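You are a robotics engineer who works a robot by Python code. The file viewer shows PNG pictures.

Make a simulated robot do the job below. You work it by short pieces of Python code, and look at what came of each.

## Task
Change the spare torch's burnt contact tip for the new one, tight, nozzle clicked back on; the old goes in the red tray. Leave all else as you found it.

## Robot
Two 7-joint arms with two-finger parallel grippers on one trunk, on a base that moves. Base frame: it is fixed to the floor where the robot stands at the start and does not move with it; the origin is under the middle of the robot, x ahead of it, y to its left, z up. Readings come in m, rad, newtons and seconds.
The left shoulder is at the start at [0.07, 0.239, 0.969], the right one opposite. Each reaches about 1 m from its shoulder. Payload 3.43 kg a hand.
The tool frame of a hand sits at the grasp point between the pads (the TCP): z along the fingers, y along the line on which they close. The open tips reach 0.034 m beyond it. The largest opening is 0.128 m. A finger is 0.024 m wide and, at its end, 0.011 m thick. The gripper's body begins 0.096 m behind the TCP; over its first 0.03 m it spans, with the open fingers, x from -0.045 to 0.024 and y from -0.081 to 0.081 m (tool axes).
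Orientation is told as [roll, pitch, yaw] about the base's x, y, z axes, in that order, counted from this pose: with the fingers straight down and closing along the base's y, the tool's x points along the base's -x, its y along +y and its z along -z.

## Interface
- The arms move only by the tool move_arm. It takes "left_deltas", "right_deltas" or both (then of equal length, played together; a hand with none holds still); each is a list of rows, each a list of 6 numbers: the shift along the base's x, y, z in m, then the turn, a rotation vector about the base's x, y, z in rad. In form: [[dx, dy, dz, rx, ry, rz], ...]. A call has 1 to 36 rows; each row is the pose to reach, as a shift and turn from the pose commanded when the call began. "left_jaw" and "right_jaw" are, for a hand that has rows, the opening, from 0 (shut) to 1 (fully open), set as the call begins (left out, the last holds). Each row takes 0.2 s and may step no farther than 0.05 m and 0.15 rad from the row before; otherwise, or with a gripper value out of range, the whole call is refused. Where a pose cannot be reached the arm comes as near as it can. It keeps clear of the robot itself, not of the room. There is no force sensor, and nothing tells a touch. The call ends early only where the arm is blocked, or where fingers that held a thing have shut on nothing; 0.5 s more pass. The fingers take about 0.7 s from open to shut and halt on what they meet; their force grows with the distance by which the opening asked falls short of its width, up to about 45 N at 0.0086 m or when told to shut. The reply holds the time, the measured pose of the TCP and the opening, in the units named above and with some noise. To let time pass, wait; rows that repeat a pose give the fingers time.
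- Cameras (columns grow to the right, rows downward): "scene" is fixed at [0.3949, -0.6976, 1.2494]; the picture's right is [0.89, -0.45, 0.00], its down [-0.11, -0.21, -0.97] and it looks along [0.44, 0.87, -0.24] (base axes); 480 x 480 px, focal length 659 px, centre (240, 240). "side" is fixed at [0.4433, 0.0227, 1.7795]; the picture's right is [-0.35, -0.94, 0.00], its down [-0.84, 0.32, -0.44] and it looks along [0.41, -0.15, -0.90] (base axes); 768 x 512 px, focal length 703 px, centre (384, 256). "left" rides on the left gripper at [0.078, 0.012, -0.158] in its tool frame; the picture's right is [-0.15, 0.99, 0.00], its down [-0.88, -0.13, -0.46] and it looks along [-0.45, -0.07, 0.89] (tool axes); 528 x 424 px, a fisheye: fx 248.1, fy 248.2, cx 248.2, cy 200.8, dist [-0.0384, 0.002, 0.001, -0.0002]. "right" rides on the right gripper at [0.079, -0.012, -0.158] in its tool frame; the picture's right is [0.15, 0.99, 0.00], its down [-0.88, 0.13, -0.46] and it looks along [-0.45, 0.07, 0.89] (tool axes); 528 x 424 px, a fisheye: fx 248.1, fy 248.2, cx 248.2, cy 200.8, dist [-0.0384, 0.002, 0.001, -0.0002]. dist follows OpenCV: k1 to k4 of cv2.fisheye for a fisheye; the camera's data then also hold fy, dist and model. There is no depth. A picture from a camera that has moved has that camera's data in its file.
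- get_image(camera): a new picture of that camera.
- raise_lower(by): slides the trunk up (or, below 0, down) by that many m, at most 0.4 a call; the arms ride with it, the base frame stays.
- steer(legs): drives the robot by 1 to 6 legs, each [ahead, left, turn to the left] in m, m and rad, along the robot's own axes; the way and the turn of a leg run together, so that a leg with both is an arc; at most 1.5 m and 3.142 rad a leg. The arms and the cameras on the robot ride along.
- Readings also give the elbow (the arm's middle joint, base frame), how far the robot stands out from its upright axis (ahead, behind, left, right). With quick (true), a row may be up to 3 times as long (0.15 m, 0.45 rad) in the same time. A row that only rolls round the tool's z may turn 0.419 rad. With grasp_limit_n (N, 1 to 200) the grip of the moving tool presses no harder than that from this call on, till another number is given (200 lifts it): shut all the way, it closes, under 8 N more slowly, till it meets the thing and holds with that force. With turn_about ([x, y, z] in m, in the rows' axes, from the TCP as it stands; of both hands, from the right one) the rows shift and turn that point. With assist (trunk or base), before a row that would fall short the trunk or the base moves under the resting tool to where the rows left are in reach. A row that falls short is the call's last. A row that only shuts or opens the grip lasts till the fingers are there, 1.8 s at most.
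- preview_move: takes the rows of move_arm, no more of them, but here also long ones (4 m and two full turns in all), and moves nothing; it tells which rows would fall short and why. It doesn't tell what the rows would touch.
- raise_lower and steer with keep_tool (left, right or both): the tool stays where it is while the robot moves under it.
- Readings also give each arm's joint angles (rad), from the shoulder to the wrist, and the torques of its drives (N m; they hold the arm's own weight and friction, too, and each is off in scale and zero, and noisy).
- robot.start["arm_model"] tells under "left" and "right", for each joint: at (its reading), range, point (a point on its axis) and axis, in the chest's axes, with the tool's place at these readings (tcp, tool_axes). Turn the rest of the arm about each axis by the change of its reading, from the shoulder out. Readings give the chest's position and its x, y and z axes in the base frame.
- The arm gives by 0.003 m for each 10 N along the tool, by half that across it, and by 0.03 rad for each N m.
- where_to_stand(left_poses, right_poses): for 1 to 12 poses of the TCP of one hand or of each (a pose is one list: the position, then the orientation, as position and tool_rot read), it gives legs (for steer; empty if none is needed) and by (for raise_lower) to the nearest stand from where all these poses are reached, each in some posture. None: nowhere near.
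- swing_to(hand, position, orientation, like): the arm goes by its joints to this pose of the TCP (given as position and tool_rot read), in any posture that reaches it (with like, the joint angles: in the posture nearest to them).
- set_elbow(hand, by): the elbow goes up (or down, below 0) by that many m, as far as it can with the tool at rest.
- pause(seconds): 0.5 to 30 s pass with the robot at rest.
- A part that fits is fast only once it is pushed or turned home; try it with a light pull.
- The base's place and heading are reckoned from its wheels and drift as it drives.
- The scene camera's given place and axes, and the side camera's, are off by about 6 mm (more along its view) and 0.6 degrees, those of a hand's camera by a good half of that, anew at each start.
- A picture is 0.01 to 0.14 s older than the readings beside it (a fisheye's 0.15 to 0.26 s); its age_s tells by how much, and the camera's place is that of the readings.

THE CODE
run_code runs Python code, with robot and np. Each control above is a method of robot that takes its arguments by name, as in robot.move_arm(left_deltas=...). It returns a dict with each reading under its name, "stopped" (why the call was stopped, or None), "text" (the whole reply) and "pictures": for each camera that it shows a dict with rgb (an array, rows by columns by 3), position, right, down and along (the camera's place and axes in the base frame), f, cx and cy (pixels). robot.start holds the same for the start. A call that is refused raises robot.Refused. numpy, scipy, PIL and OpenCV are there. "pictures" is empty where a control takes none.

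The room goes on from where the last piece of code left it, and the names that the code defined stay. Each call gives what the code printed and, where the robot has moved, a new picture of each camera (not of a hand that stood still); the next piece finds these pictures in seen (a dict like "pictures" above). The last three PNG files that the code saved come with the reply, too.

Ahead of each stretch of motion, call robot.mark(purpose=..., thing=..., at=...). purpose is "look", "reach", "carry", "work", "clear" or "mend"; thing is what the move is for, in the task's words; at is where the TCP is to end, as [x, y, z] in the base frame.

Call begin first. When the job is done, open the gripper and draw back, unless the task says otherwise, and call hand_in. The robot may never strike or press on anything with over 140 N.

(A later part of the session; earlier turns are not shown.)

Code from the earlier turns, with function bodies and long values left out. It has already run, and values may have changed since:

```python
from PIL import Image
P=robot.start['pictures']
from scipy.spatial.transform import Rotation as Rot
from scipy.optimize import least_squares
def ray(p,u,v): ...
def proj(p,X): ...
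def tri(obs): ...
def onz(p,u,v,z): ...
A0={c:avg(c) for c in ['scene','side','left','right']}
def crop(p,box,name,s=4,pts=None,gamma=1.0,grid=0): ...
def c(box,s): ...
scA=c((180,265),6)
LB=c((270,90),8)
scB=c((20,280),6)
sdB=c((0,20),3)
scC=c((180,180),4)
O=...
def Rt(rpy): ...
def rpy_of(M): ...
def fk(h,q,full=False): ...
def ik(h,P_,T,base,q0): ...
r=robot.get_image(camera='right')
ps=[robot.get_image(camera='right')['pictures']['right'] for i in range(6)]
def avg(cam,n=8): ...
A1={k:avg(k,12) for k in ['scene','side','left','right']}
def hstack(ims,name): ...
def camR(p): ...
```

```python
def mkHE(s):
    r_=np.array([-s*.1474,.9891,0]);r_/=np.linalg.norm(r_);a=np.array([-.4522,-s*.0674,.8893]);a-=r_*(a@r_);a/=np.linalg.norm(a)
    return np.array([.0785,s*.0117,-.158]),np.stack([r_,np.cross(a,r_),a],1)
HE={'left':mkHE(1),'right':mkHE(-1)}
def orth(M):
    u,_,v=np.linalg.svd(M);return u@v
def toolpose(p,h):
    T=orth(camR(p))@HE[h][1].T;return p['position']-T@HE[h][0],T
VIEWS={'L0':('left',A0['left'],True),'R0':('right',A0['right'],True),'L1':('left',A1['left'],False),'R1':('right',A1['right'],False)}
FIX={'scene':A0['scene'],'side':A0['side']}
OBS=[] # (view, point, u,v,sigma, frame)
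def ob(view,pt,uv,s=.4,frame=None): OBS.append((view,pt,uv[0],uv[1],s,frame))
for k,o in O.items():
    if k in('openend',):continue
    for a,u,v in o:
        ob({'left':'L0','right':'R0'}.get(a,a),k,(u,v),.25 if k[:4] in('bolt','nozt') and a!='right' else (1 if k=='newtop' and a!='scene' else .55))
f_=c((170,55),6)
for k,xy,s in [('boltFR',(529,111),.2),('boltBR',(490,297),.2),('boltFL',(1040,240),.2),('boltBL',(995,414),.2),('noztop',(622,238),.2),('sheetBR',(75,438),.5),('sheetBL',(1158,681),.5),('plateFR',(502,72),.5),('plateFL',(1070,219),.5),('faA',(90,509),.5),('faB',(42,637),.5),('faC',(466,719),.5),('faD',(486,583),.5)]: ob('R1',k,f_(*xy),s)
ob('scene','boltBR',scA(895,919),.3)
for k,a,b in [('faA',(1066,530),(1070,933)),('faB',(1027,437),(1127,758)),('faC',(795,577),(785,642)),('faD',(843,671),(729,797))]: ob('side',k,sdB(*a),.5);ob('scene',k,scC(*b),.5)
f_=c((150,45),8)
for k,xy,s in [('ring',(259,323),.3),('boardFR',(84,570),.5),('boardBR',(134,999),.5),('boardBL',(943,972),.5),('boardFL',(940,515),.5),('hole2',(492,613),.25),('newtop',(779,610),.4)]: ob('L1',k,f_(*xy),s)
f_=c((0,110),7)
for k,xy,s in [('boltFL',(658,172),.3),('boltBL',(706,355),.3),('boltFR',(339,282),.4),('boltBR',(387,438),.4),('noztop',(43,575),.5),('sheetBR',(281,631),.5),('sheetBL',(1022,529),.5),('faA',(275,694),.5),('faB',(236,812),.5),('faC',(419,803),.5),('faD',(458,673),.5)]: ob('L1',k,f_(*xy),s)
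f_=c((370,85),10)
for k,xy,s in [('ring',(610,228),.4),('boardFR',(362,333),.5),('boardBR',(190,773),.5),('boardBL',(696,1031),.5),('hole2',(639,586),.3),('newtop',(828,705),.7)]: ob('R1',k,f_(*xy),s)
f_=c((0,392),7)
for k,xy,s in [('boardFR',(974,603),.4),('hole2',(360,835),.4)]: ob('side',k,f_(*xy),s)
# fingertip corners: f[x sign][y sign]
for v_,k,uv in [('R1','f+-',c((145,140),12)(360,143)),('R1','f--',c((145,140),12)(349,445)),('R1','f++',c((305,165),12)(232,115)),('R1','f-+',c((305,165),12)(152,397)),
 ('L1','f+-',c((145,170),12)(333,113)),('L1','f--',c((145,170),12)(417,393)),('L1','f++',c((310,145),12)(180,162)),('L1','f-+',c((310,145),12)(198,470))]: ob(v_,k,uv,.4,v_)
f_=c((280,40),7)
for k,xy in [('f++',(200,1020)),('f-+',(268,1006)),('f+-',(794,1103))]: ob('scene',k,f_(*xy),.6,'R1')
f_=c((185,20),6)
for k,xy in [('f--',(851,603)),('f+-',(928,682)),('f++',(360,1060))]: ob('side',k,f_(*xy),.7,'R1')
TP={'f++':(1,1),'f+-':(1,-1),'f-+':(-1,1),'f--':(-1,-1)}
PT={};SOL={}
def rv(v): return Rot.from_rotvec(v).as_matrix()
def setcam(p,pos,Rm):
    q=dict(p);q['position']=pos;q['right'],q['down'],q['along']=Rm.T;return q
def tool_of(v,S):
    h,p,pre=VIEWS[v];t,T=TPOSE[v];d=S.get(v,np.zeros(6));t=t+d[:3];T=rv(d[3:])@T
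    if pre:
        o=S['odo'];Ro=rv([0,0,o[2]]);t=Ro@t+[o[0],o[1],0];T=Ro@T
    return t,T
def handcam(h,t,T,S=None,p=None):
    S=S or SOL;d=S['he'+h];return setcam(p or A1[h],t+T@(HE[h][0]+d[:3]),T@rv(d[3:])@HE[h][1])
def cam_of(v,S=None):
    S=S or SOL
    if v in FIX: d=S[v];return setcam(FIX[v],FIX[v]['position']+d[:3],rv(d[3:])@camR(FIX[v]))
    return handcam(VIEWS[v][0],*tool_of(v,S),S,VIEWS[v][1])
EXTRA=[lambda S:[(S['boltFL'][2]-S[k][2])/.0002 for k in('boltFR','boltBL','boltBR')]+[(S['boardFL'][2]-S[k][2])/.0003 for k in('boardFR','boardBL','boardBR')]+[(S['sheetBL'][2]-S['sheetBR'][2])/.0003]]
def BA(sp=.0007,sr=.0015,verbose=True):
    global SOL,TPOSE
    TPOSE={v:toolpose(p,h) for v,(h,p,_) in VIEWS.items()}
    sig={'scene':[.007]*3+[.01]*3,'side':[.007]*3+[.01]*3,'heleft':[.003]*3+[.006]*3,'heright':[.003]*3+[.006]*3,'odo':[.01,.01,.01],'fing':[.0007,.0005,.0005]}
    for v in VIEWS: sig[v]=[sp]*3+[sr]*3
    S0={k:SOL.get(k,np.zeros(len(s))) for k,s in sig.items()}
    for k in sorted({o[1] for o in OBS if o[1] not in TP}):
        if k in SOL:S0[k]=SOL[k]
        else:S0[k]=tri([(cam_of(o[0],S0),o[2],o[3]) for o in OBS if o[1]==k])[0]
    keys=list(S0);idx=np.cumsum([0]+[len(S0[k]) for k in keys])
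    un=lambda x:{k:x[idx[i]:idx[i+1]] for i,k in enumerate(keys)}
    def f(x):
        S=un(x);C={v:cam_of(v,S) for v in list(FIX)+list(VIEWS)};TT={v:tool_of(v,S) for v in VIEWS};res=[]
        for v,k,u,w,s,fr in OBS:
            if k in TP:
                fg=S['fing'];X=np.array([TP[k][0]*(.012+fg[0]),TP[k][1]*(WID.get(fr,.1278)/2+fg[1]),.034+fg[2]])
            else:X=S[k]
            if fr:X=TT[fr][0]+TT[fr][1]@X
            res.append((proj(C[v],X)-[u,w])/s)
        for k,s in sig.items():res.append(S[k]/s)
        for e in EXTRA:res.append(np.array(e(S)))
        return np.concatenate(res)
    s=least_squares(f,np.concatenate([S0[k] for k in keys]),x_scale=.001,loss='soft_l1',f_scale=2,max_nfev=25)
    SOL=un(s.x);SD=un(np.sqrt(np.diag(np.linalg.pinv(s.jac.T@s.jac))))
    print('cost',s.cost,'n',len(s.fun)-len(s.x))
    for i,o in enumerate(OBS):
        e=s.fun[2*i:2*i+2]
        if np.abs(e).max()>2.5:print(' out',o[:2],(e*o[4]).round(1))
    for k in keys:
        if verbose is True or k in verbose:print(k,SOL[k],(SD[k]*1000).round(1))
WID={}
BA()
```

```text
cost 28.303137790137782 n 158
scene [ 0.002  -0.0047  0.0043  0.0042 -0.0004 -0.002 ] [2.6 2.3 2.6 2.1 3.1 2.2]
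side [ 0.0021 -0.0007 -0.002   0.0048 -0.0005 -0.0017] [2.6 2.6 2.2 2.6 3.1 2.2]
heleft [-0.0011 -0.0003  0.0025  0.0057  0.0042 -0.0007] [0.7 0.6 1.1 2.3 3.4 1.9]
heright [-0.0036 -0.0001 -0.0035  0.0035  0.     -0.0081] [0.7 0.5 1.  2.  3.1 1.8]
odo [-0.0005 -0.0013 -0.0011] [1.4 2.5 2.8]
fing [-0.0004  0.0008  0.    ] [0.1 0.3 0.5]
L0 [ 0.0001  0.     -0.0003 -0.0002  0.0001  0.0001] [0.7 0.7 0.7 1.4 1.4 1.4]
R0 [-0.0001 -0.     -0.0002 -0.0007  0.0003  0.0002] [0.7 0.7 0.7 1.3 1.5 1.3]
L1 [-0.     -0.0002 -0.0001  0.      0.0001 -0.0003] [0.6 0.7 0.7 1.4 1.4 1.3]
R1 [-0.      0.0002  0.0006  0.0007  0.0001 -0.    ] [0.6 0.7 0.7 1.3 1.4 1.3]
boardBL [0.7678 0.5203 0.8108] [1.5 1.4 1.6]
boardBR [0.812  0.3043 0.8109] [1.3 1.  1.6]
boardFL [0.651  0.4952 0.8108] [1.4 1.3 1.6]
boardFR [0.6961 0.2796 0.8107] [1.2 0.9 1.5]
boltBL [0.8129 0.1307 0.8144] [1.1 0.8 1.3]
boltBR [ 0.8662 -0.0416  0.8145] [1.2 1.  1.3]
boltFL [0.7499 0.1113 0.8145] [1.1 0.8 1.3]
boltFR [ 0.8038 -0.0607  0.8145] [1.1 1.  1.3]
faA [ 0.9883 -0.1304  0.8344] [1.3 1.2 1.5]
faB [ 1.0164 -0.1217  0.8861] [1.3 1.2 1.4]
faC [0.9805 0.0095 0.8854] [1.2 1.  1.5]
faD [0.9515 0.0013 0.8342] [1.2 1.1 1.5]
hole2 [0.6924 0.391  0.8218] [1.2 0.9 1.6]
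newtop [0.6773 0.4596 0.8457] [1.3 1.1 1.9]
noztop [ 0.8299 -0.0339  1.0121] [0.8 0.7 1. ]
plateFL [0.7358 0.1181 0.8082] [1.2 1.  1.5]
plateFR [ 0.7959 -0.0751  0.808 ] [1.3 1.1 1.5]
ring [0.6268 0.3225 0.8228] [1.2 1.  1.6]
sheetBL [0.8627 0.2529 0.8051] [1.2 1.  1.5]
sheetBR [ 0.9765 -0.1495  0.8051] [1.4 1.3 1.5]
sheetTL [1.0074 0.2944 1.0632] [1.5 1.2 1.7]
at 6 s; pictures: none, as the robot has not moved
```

```python
def circ(cn,r,n=24,T=np.eye(3),ph=0):
    a=np.linspace(0,2*np.pi,n,endpoint=False)+ph;return np.asarray(cn)+np.stack([r*np.cos(a),r*np.sin(a),0*a],1)@T.T
N=SOL['noztop'].copy()
M=np.vstack([circ(N,.0075),circ(N-[0,0,.022],.0138),circ(N-[0,0,.080],.0138),circ(N-[0,0,.088],.0132)])
hstack([crop(A1['scene'],(280,268,335,368),None,10,proj(cam_of('scene'),M),.8),crop(A1['side'],(295,235,350,310),None,10,proj(cam_of('side'),M),.8)],'a.png')
hstack([crop(A1['left'],(0,160,50,205),None,12,proj(cam_of('L1'),M),.8),crop(A1['right'],(250,72,295,117),None,12,proj(cam_of('R1'),M),.8)],'b.png')
crop(A1['scene'],(28,298,128,370),'c.png',12,gamma=.8)
```

```text
at 6 s; pictures: a.png, b.png, c.png
```

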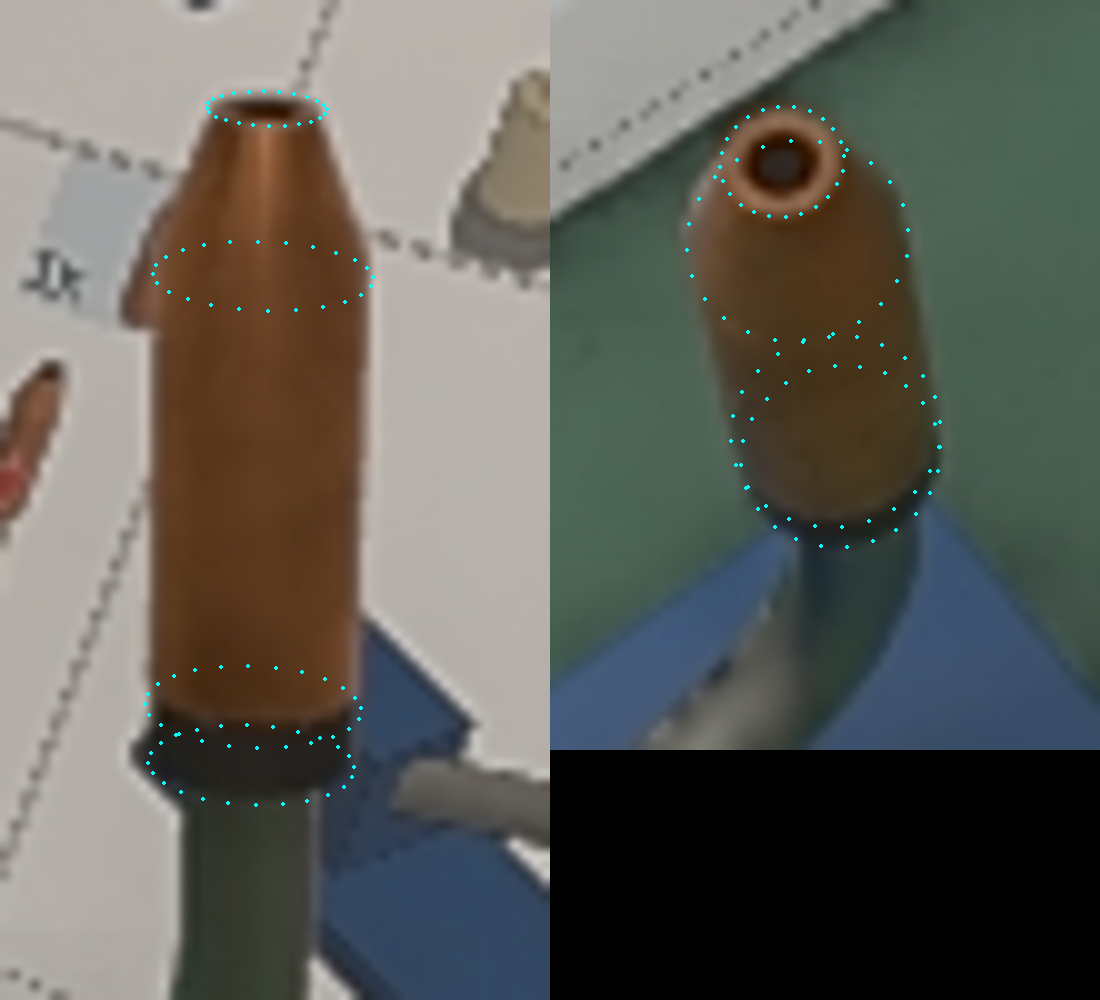

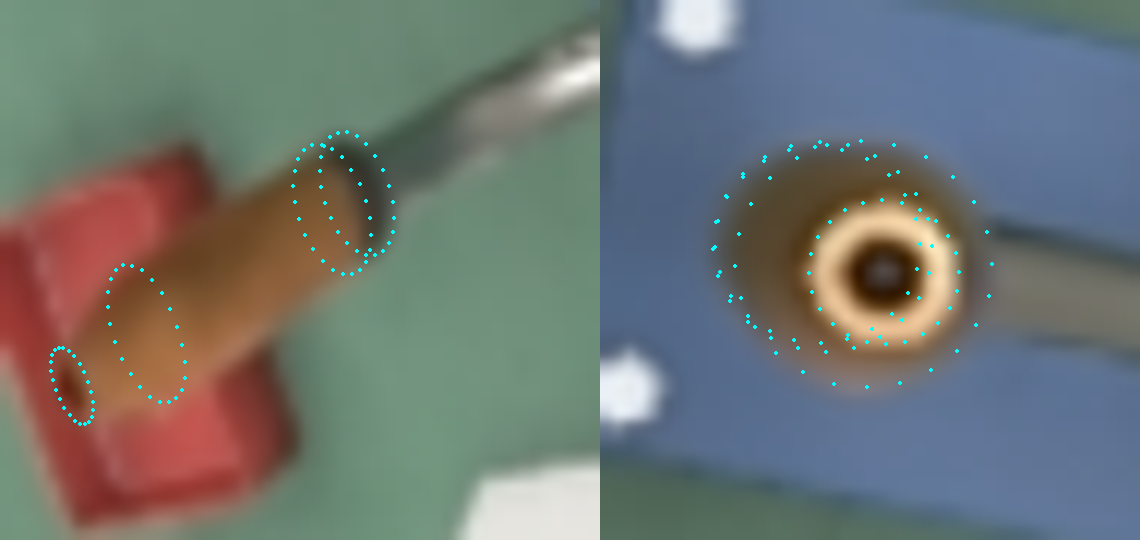

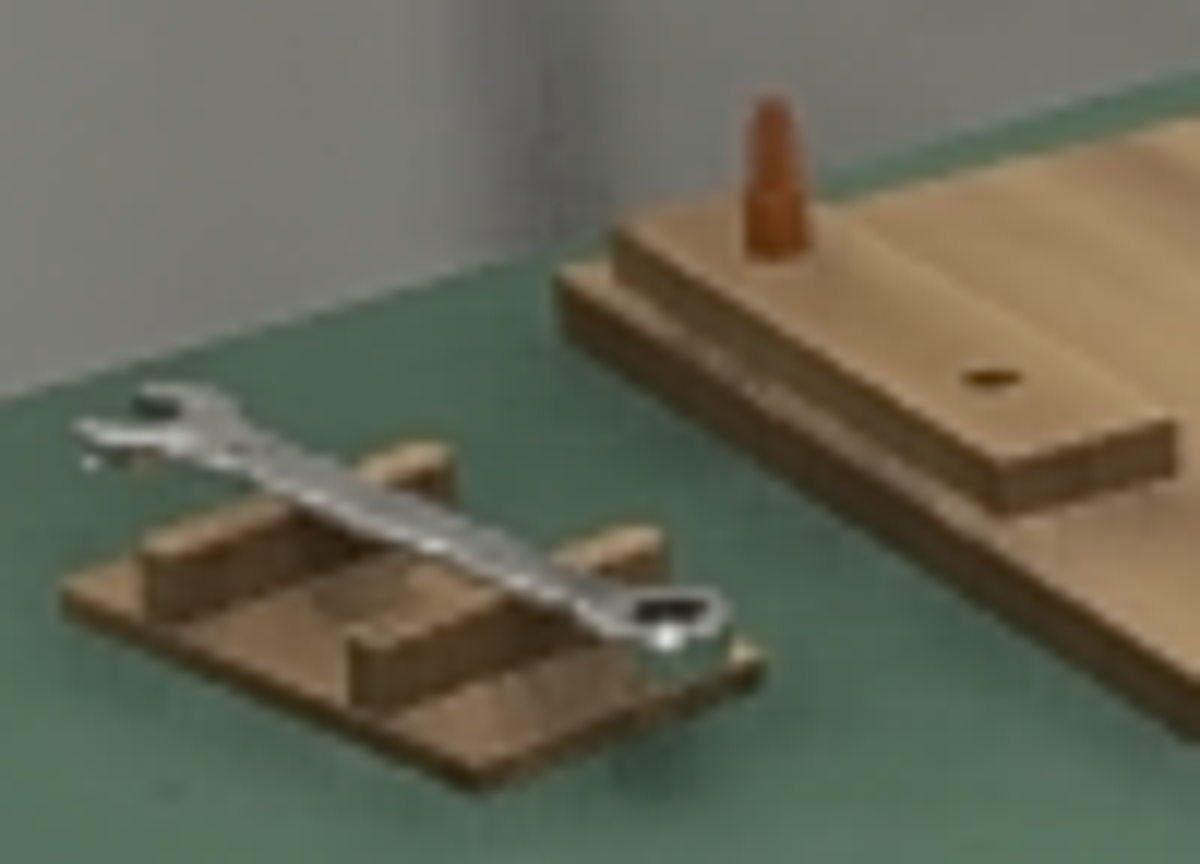

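```python
from scipy.interpolate import PchipInterpolator
CMD={h:[toolpose(A1[h],h)[0],rpy_of(toolpose(A1[h],h)[1])] for h in('left','right')}
print(CMD)
def path(h,wps,v=.04,w=.14,n=None,blend=.5,ease=True):
    # wps: (x,y,z,yaw[,roll,pitch]); returns list of 6-vectors x,y,z,r,p,y along a rounded polyline
    pts=[np.r_[CMD[h][0],CMD[h][1]]]
    for p in wps:
        rp=p[4:6] if len(p)>4 else pts[-1][3:5];pts.append(np.r_[p[:3],rp,p[3]])
    dense=[pts[0]]
    for i in range(1,len(pts)-1):
        a,b,c_=pts[i-1:i+2];la=np.linalg.norm((a-b)[:3])+1e-9;lb=np.linalg.norm((c_-b)[:3])+1e-9;rr=blend*min(la,lb)
        s=b+(a-b)*rr/la;e=b+(c_-b)*rr/lb
        dense+=[(1-t)**2*s+2*t*(1-t)*b+t*t*e for t in np.linspace(0,1,12)]
    dense=np.array(dense+[pts[-1]]);d=np.diff(dense,axis=0)
    ds=np.maximum(np.linalg.norm(d[:,:3],axis=1)/v,np.linalg.norm(d[:,3:],axis=1)/w)+1e-9;s=np.r_[0,np.cumsum(ds)]
    if n is None:n=max(1,int(np.ceil(s[-1]+(1.3 if ease and s[-1]>1 else 0))))
    wt=np.ones(n)
    if ease and n>2:wt[0]=.5;wt[-1]=.4;wt[-2]=.8
    t=np.cumsum(wt)/wt.sum()*s[-1]
    return np.stack([np.interp(t,s,dense[:,k]) for k in range(6)],1)
def rows(h,poses):
    p0,e0=CMD[h];return [[float(x) for x in np.r_[p[:3]-p0,Rot.from_matrix(Rt(p[3:])@Rt(e0).T).as_rotvec()]] for p in poses]
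LOG=[]
def go(left=None,right=None,show=True,**kw):
    global last
    H={h:p for h,p in dict(left=left,right=right).items() if p is not None}
    r=robot.move_arm(**{h+'_deltas':rows(h,p) for h,p in H.items()},**kw);last=r
    for h,p in H.items():
        CMD[h]=[np.array(p[-1][:3]),np.array(p[-1][3:])]
        if h in r['pictures']:
            t,T=toolpose(r['pictures'][h],h);e=rpy_of(T);e[2]=CMD[h][1][2]+(e[2]-CMD[h][1][2]+np.pi)%(2*np.pi)-np.pi;r[h+'_t']=t;r[h+'_e']=e
        r[h+'_cmd']=np.array(p[-1])
        if show:print(h,'cmd',np.array(p[-1]),'cam',r.get(h+'_t'),r.get(h+'_e'),'\n   read',r[h+'_position'],r[h+'_tool_rot'],'w',r[h+'_gripper_width'],'q',r[h+'_joint angles'],'tau',r[h+'_joint torques'])
    if r['stopped']:print('STOPPED',r['stopped'],r['text'])
    LOG.append({k:v for k,v in r.items() if k!='pictures'})
    return r
def pv(left=None,right=None):
    print(robot.preview_move(**{h+'_deltas':rows(h,p) for h,p in dict(left=left,right=right).items() if p is not None})['text'])
cl=cam_of('L0')
a=onz(cl,*LB(330,378),.822);b=onz(cl,*LB(620,226),.822);print(a,b,np.arctan2(*(b-a)[[1,0]]))
cl=cam_of('L1');f_=c((150,45),8)
for xy in [(385,187),(428,372),(583,137),(628,320)]:print('rail',onz(cl,*f_(*xy),.819))
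print('open end',onz(cl,*f_(765,190),.822))
pl=path('left',[(.603,.375,.895,2.0,0,0)]);pr=path('right',[(.83,-.034,1.075,.327,0,0),(.83,-.034,1.02,.327)],n=len(pl))
print(len(pl));pv(pl,pr)
```

```text
{'left': [array([0.6861, 0.4661, 1.1485]), array([0.001 , 0.0039, 0.3299])], 'right': [array([ 0.8998, -0.0306,  1.152 ]), array([-0.001 ,  0.0032,  0.3275])]}
[0.6212 0.3355 0.822 ] [0.5869 0.4171 0.822 ] 1.9684705365302986
rail [0.5894 0.3475 0.819 ]
rail [0.6347 0.3657 0.819 ]
rail [0.571  0.3929 0.819 ]
rail [0.6151 0.4117 0.819 ]
open end [0.5777 0.438  0.822 ]
14
every row is in reach
at 6 s; pictures: scene, side
```

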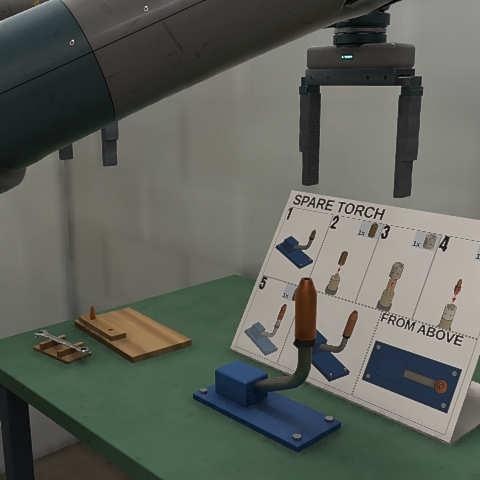

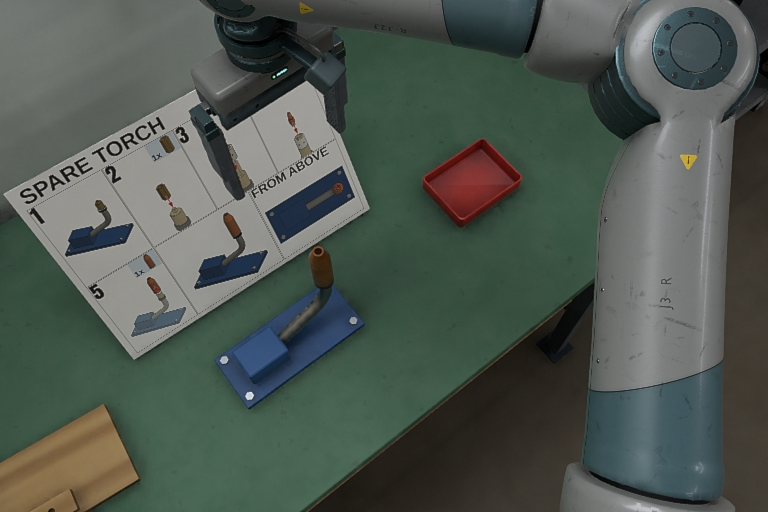

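```python
robot.mark(purpose='reach',thing='nozzle',at=[.83,-.034,.984])
r=go(right=path('right',[(.83,-.034,1.085,.327,0,0),(.83,-.034,.984,.327)],v=.035),right_jaw=.5)
A2={k:avg(k,8) for k in ['scene','side','right']}
cr=handcam('right',*toolpose(A2['right'],'right'))
M=np.vstack([circ(N,.0075),circ(N-[0,0,.020],.0135),circ(N-[0,0,.077],.0135)]+[SOL[k] for k in SOL if k[:4]=='bolt'])
crop(A2['right'],(170,90,370,270),'a.png',6,proj(cr,M),.8)
```

```text
right cmd [ 0.83  -0.034  0.984  0.     0.     0.327] cam None None 
   read [0.8282, -0.0337, 0.9888] [0.005, -0.003, 0.328] w 0.0636 q [2.007, 0.901, -2.061, 1.969, -1.377, 1.339, -2.162] tau [22.97, -4.77, 8.79, -2.32, 0.06, -0.02, -0.15]
at 9 s; pictures: scene, right, side, a.png
```

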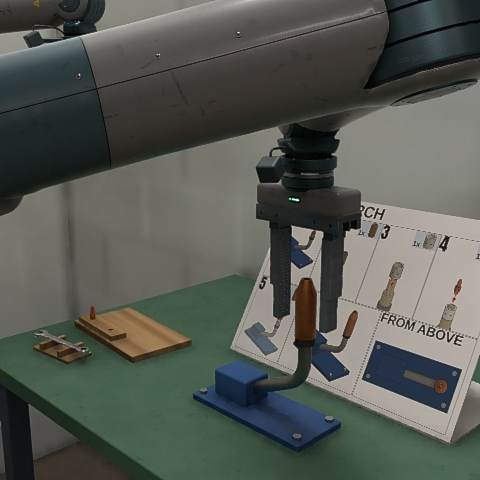

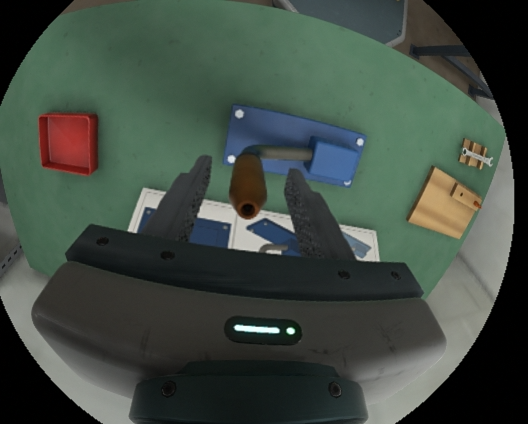

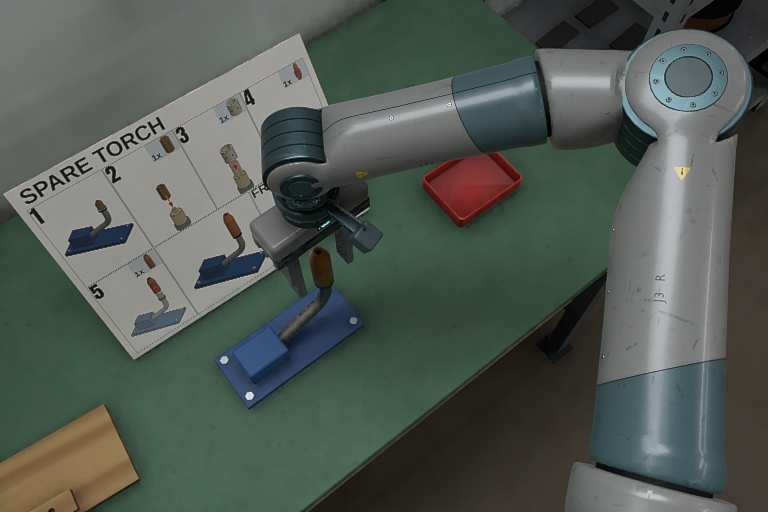

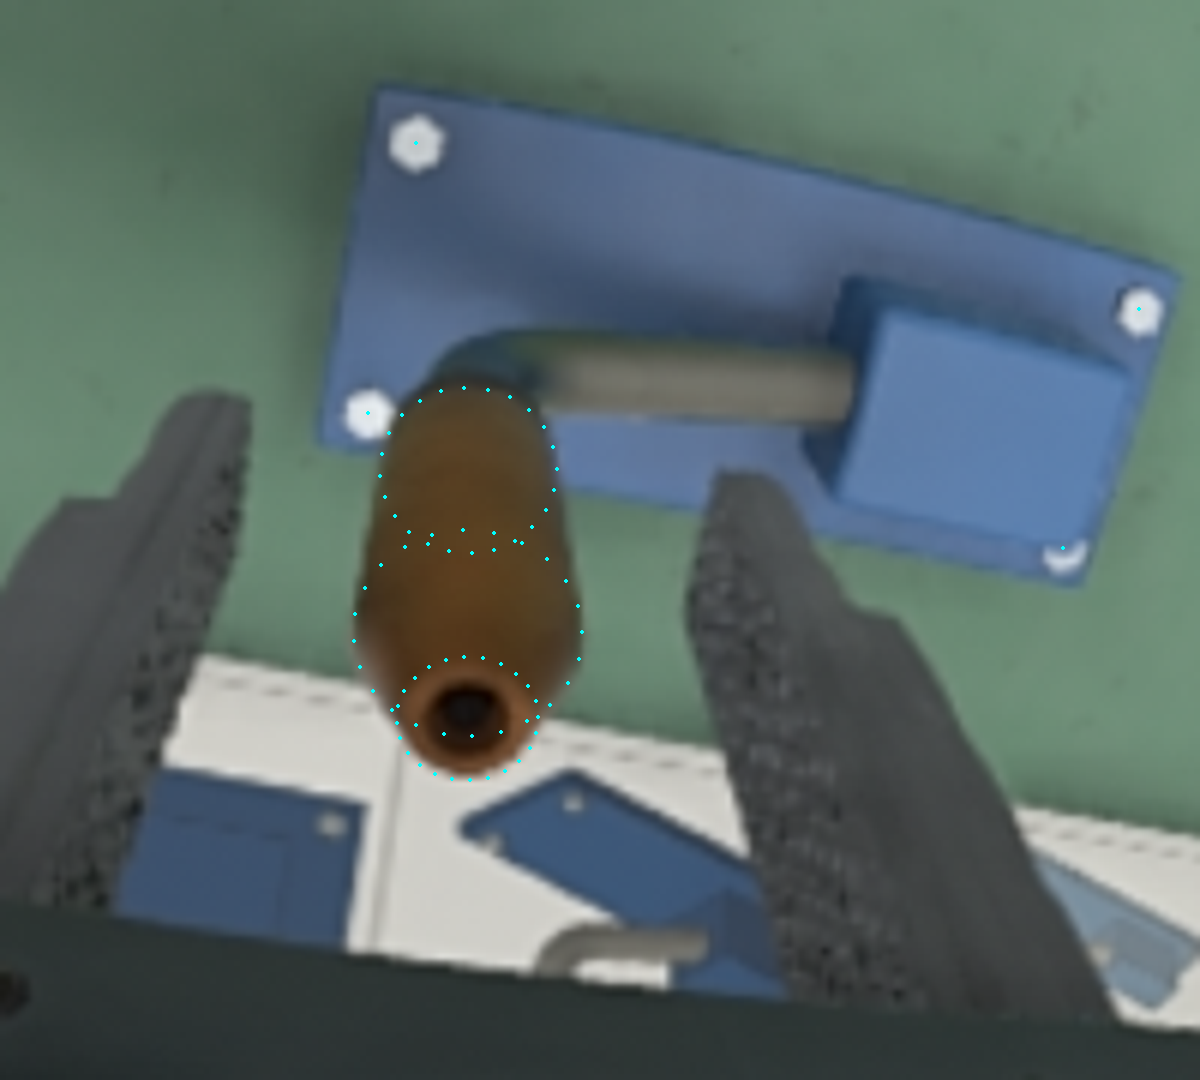

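```python
print(r['pictures'].keys(), r['text'])
def meas(h):
    p=robot.get_image(camera=h)['pictures'][h];t,T=toolpose(p,h);e=rpy_of(T);e[2]=CMD[h][1][2]+(e[2]-CMD[h][1][2]+np.pi)%(2*np.pi)-np.pi
    return np.r_[t,e]
def go(left=None,right=None,show=True,**kw):
    global last
    H={h:p for h,p in dict(left=left,right=right).items() if p is not None}
    r=robot.move_arm(**{h+'_deltas':rows(h,p) for h,p in H.items()},**kw);last=r
    for h,p in H.items():
        CMD[h]=[np.array(p[-1][:3],float),np.array(p[-1][3:],float)]
        r[h+'_m']=meas(h);r[h+'_cmd']=np.array(p[-1])
        if show:print(h,'cmd',np.array(p[-1]),'meas',r[h+'_m'],'err',((r[h+'_m']-p[-1])*1000).round(1),'\n   w',r[h+'_gripper_width'],'q',r[h+'_joint angles'],'tau',r[h+'_joint torques'])
    if r['stopped']:print('STOPPED',r['stopped'],r['text'])
    LOG.append({k:v for k,v in r.items() if k!='pictures'})
    return r
print(meas('right'))
def blob(p,uv,rad=6,mode='bright'):
    a=p['rgb'];u,v=uv
    for it in range(3):
        x0,y0=int(u)-rad-1,int(v)-rad-1;s=a[y0:y0+2*rad+3,x0:x0+2*rad+3];g=s[...,0] if mode=='bright' else -s[...,0]
        yy,xx=np.mgrid[:g.shape[0],:g.shape[1]];xx=xx+x0+.5;yy=yy+y0+.5;d=np.hypot(xx-u,yy-v)
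        bg=np.median(g[(d>rad-1)&(d<rad+1)]);fg=np.percentile(g[d<rad*.4],70);w=np.clip((g-bg)/(fg-bg)*1.6-.3,0,1)*(d<rad)
        u,v=(w*xx).sum()/w.sum(),(w*yy).sum()/w.sum()
    return u,v
VIEWS['R2']=('right',A2['right'],False);WID['R2']=.0636
for k in('boltFR','boltFL','boltBR'):
    uv=blob(A2['right'],proj(cr,SOL[k]),7);print(k,uv,proj(cr,SOL[k]));ob('R2',k,uv,.2 if k!='boltBR' else .4)
f_=c((170,90),6);ob('R2','noztop',f_(468,717),.25);ob('R2','plateFR',f_(378,86),.5);ob('R2','sheetBR',f_(200,653),.5);ob('R2','faD',f_(366,803),.5)
BA(sp=.0004,sr=.001,verbose=['noztop','heright','R2','R1','ring','newtop'])
```

```text
dict_keys([]) time_s: 8.7
left_position: [0.6868, 0.4671, 1.1498]
left_tool_rot: [0.002, 0.001, 0.329]
left_gripper_width: 0.1279
left_joint angles: [2.066, 0.7, -1.749, 1.754, -1.176, 1.648, -2.105]
left_joint torques: [25.98, -0.67, 13.24, -2.82, 0.1, 0.18, 0.22]
left_elbow: [0.408, 0.6592, 1.3496]
right_position: [0.8282, -0.0337, 0.9888]
right_tool_rot: [0.005, -0.003, 0.328]
right_gripper_width: 0.0636
right_joint angles: [2.007, 0.901, -2.061, 1.969, -1.377, 1.339, -2.162]
right_joint torques: [22.97, -4.77, 8.79, -2.32, 0.06, -0.02, -0.15]
right_elbow: [0.7054, -0.3461, 1.2998]
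right joints allow a turn about the tool's z of: [5.236, -0.873]
trunk travel left (down, up): [-0.669, 0.271]
robot x, y, heading: [0.205, 0.0741, 0.327]
stands out: [0.635, 0.299, 0.567, 0.641]
chest position: [0.212, 0.0757, 1.1879]
chest axes: [[0.9465, 0.3227, -0.004], [-0.3227, 0.9465, 0.0003], [0.0039, 0.001, 1.0]]
[ 0.8285 -0.0338  0.9879  0.0033 -0.001   0.3255]
boltFR (np.float64(239.4215103331551), np.float64(113.87198751275447)) [239.4088 113.91  ]
boltFL (np.float64(360.2492725736515), np.float64(142.11636478103742)) [359.9134 141.4776]
boltBR (np.float64(231.513920572395), np.float64(159.1601856809068)) [231.3572 158.8485]
cost 305.0102193426177 n 172
 out ('R2', 'sheetBR') [-59.  -10.2]
heright [-0.0037  0.0001 -0.0037  0.004   0.0008 -0.0077] [0.6 0.4 0.9 1.6 2.5 1.6]
R1 [ 0.      0.0002  0.0003  0.0013 -0.0003 -0.0001] [0.3 0.3 0.4 1.  0.9 0.9]
R2 [-0.     -0.0001 -0.     -0.0009  0.0004  0.    ] [0.3 0.3 0.4 1.  0.9 0.9]
newtop [0.6774 0.4597 0.8455] [1.1 1.  1.7]
noztop [ 0.8298 -0.0339  1.0117] [0.4 0.4 0.8]
ring [0.6269 0.3226 0.8226] [0.9 0.8 1.3]
at 9 s; pictures: none, as the robot has not moved
```

```python
OBS[:]=[o for o in OBS if o[:2]!=('R2','sheetBR')]
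m=meas('right');CMD['right']=[m[:3]-[0,0,.0005],np.array([.002,-.001,.326])]
N=np.array([.8298,-.0339,1.0118])
def pose(x,y,z,yaw,r=0,p=0): return np.array([x,y,z,r,p,yaw],float)
r=go(right=[pose(N[0],N[1],.985,.327)]*4,right_jaw=0)
G_noz=r['right_m'].copy();A3={k:avg(k,6) for k in['right','scene']}
robot.mark(purpose='work',thing='nozzle',at=[N[0],N[1],1.08])
r=go(right=[pose(N[0],N[1],.985+d,.327) for d in(.003,.007,.012,.018,.026)])
```

```text
right cmd [ 0.8298 -0.0339  0.985   0.      0.      0.327 ] meas [ 0.8301 -0.0342  0.9876  0.003   0.0042  0.3265] err [ 0.3 -0.3  2.6  3.   4.2 -0.5] 
   w 0.0278 q [2.004, 0.899, -2.059, 1.958, -1.374, 1.34, -2.169] tau [20.49, -6.08, 7.84, -3.69, -0.53, -0.47, -0.26]
right cmd [ 0.8298 -0.0339  1.011   0.      0.      0.327 ] meas [ 0.8315 -0.0339  1.0091  0.0033  0.0098  0.3247] err [ 1.7  0.  -1.9  3.3  9.8 -2.3] 
   w 0.0278 q [2.03, 0.897, -2.037, 1.946, -1.337, 1.382, -2.182] tau [25.22, -5.81, 10.27, -4.74, -0.78, -0.52, -0.21]
at 11 s; pictures: scene, right, side
```

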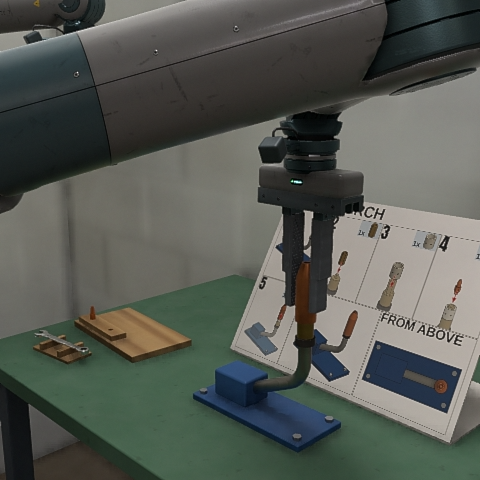

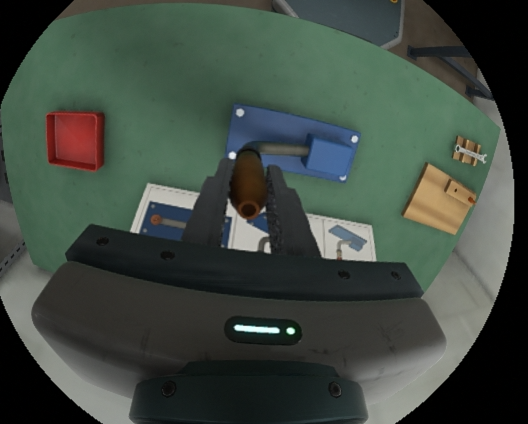

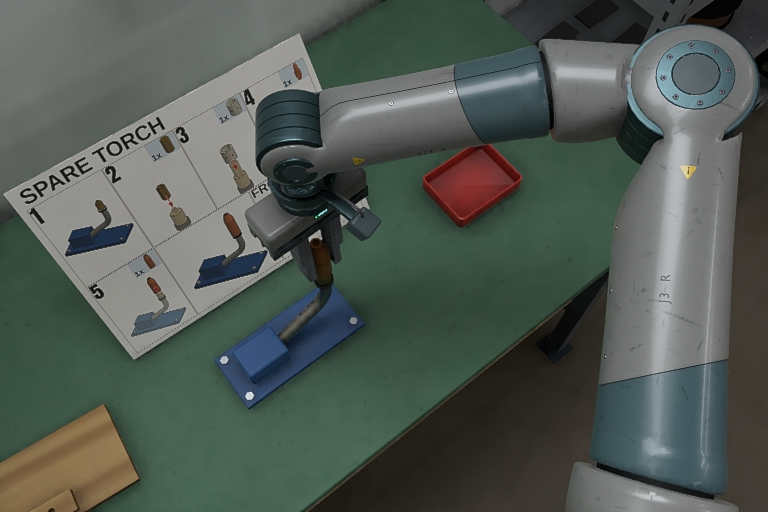

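```python
r=go(right=[pose(N[0]-.0008,N[1],z,.327,-.002,-.004) for z in(1.02,1.035,1.055,1.072,1.084)])
A4={k:avg(k,10) for k in['right','scene','side']}
hstack([crop(A4['scene'],(280,250,335,360),None,10,gamma=.8),crop(A4['side'],(295,225,350,310),None,10,gamma=.8)],'a.png')
crop(A4['right'],(200,100,300,230),'b.png',8,gamma=.8)
```

```text
right cmd [ 0.829  -0.0339  1.084  -0.002  -0.004   0.327 ] meas [ 0.8302 -0.0331  1.0829 -0.0033  0.0003  0.3277] err [ 1.2  0.8 -1.1 -1.3  4.3  0.7] 
   w 0.0278 q [2.14, 0.887, -1.984, 1.906, -1.236, 1.499, -2.21] tau [23.15, -6.29, 8.91, -3.83, 0.0, -0.04, -0.14]
at 13 s; pictures: scene, right, side, a.png, b.png
```

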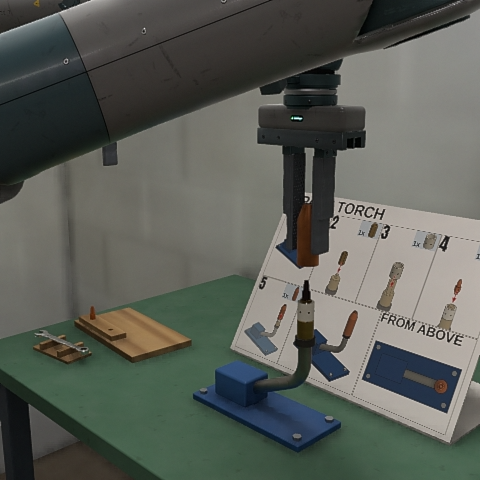

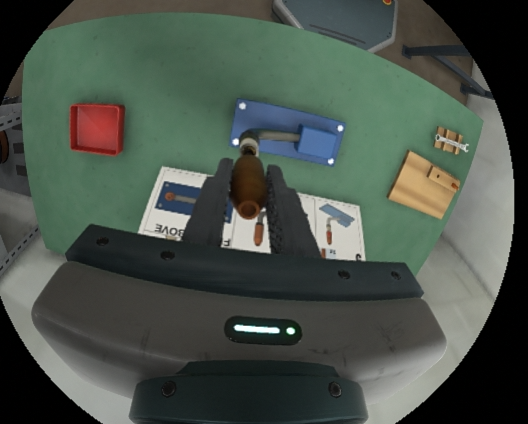

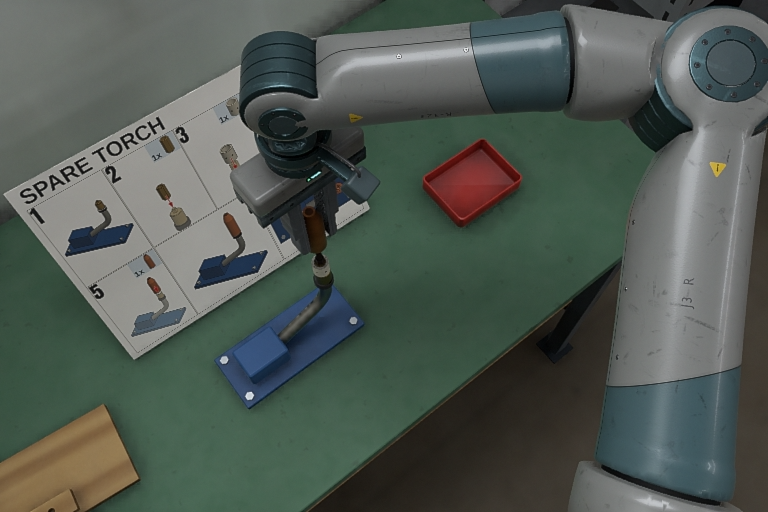

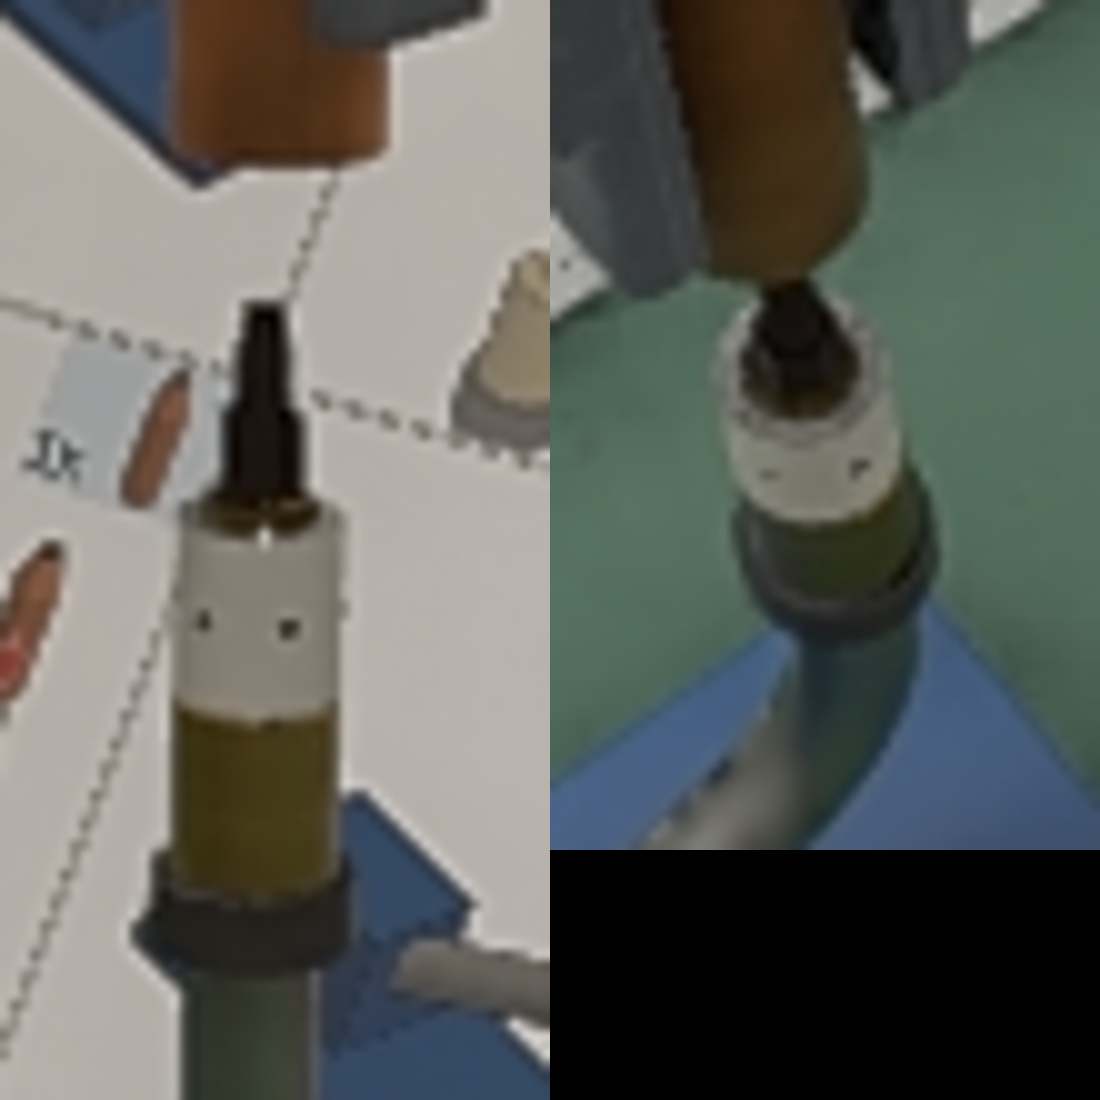

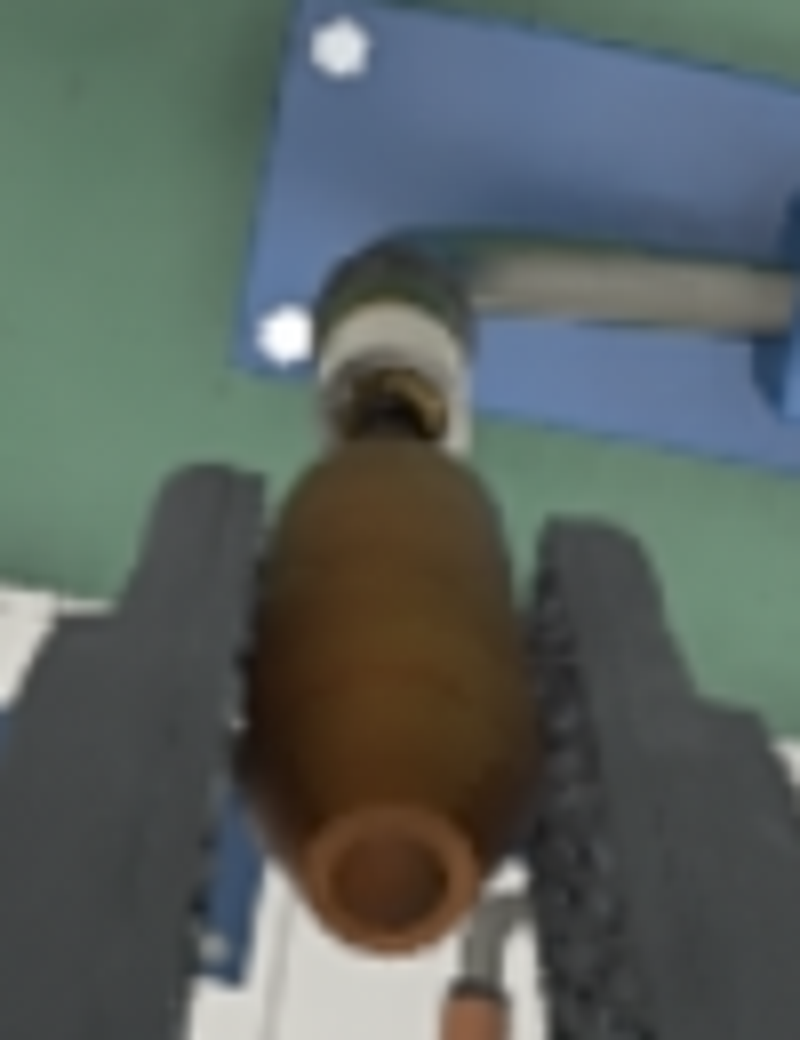

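```python
BA(sp=.0004,sr=.001,verbose=['noztop'])
def onaxis(cam,uv,xy,toward=0):
    o,d=ray(cam,*uv);h=d[:2]/np.linalg.norm(d[:2]);t=((np.array(xy[:2])-o[:2])@h-toward)/np.linalg.norm(d[:2]);return o+d*t
cs=cam_of('scene');f_=c((280,250),10)
print('noz foot',onaxis(cs,f_(280,170),N,.0135),'tip top',onaxis(cs,f_(264,300),N,-.0025),'hex top',onaxis(cs,f_(263,408),N),'hex bot',onaxis(cs,f_(262,508),N,.0047),'diff top',onaxis(cs,f_(262,540),N,.0105),'collar top',onaxis(cs,f_(255,900),N,.0105))
print('bench',onaxis(cs,scA(709,1124),SOL['plateFR']),onaxis(cs,scB(675,497),SOL['boardFR']))
NS=np.array([.815,-.195])
robot.mark(purpose='carry',thing='nozzle',at=[NS[0],NS[1],.853])
r=go(right=path('right',[(NS[0],NS[1],1.075,.327,0,0),(NS[0],NS[1],.862,.327)],v=.04,blend=.55))
A5={k:avg(k,8) for k in['right','scene','side']}
crop(A5['scene'],(300,330,450,480),'a.png',6,proj(cs,circ([*NS,.8005],.0135)),gamma=.8)
```

```text
cost 32.912942614829284 n 170
noztop [ 0.8298 -0.0339  1.0118] [0.4 0.4 0.8]
noz foot [ 0.8236 -0.046   1.0312] tip top [ 0.8309 -0.0317  1.0097] hex top [ 0.8297 -0.0339  0.9962] hex bot [ 0.8273 -0.0379  0.9846] diff top [ 0.8242 -0.0428  0.9824] collar top [ 0.8244 -0.0429  0.9344]
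bench [ 0.7964 -0.0752  0.8013] [0.696  0.2796 0.8012]
right cmd [ 0.815 -0.195  0.862  0.     0.     0.327] meas [ 0.814  -0.1974  0.8628  0.0002  0.0015  0.3271] err [-1.  -2.4  0.8  0.2  1.5  0.1] 
   w 0.0278 q [1.827, 1.264, -2.14, 2.007, -1.642, 1.243, -2.407] tau [16.29, -5.34, 8.4, -1.02, -0.04, -0.15, -0.2]
at 16 s; pictures: scene, right, side, a.png
```

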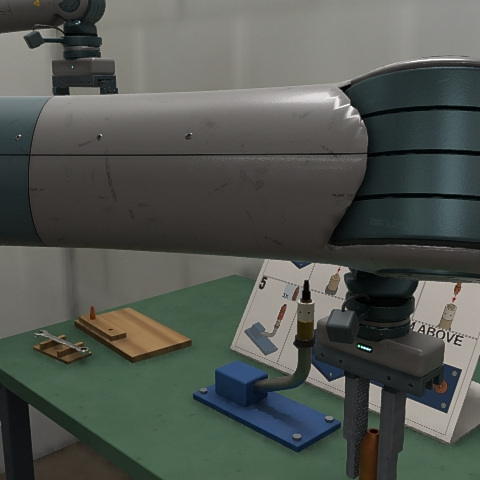

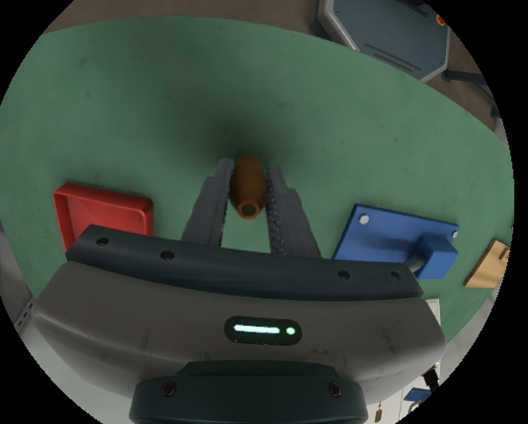

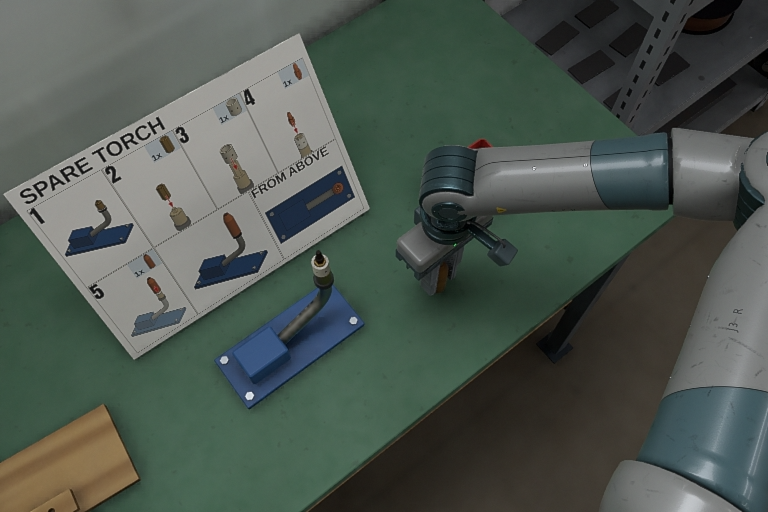

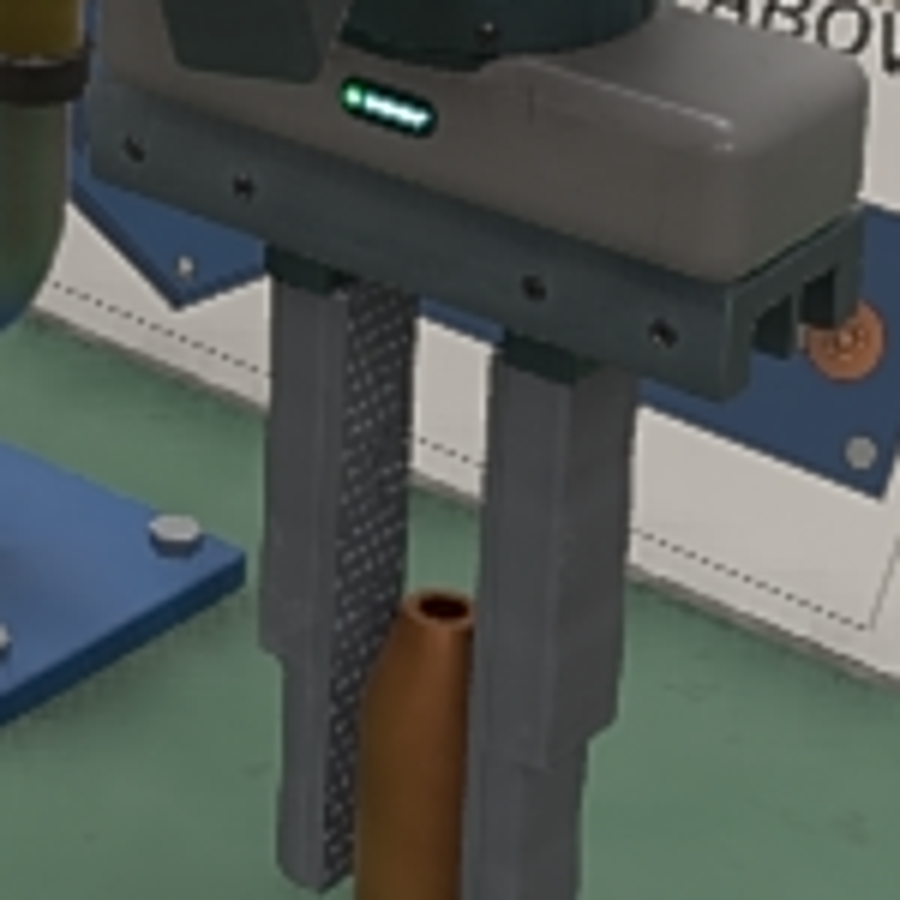

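```python
r=go(right=[pose(NS[0],NS[1],z,.327) for z in(.857,.8535,.8515)])
NSET=r['right_m'].copy()
robot.mark(purpose='clear',thing='nozzle',at=[NS[0],NS[1],.93])
r=go(right=[pose(NS[0],NS[1],z,.327) for z in(.8515,.8515,.86,.89,.93)],right_jaw=.42)
robot.mark(purpose='reach',thing='spanner',at=[.6027,.3795,.875])
pr=path('right',[(.82,-.205,1.04,-2.75)],w=.145)
pl=path('left',[(.6027,.3795,.95,1.968,0,0),(.6027,.3795,.875,1.968)],n=len(pr))
print(len(pr));r=go(left=pl,right=pr,left_jaw=.3)
A6={k:avg(k,10) for k in['left','right','scene','side']}
crop(A6['left'],(180,70,330,270),'a.png',6)
```

```text
right cmd [ 0.815  -0.195   0.8515  0.      0.      0.327 ] meas [ 0.8153 -0.1973  0.8529 -0.0013  0.0007  0.3268] err [ 0.3 -2.3  1.4 -1.3  0.7 -0.2] 
   w 0.0278 q [1.806, 1.257, -2.143, 1.998, -1.655, 1.222, -2.405] tau [16.26, -4.96, 8.76, -0.96, 0.01, -0.15, -0.18]
right cmd [ 0.815 -0.195  0.93   0.     0.     0.327] meas [ 0.8172 -0.1978  0.929   0.0004  0.0034  0.3263] err [ 2.2 -2.8 -1.   0.4  3.4 -0.7] 
   w 0.0535 q [1.941, 1.286, -2.08, 2.021, -1.546, 1.386, -2.435] tau [16.53, -7.38, 8.25, -1.63, 0.14, 0.05, -0.24]
23
left cmd [0.6027 0.3795 0.875  0.     0.     1.968 ] meas [ 0.5997  0.3812  0.8771 -0.0026 -0.0048  1.9656] err [-3.   1.7  2.1 -2.6 -4.8 -2.4] 
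   w 0.0382 q [1.812, 0.625, -2.112, 2.206, -1.653, 1.141, 0.042] tau [25.31, 2.21, 12.17, -0.04, 0.12, 0.24, 0.15]
right cmd [ 0.82  -0.205  1.04   0.     0.    -2.75 ] meas [ 0.8217 -0.2048  1.0398 -0.005   0.0003 -2.7485] err [ 1.7  0.2 -0.2 -5.   0.3  1.5] 
   w 0.0535 q [2.161, 1.286, -2.028, 1.977, -1.379, 1.607, 0.593] tau [15.37, -10.76, 8.55, -2.69, -0.02, -0.12, -0.22]
at 25 s; pictures: scene, right, left, side, a.png
```

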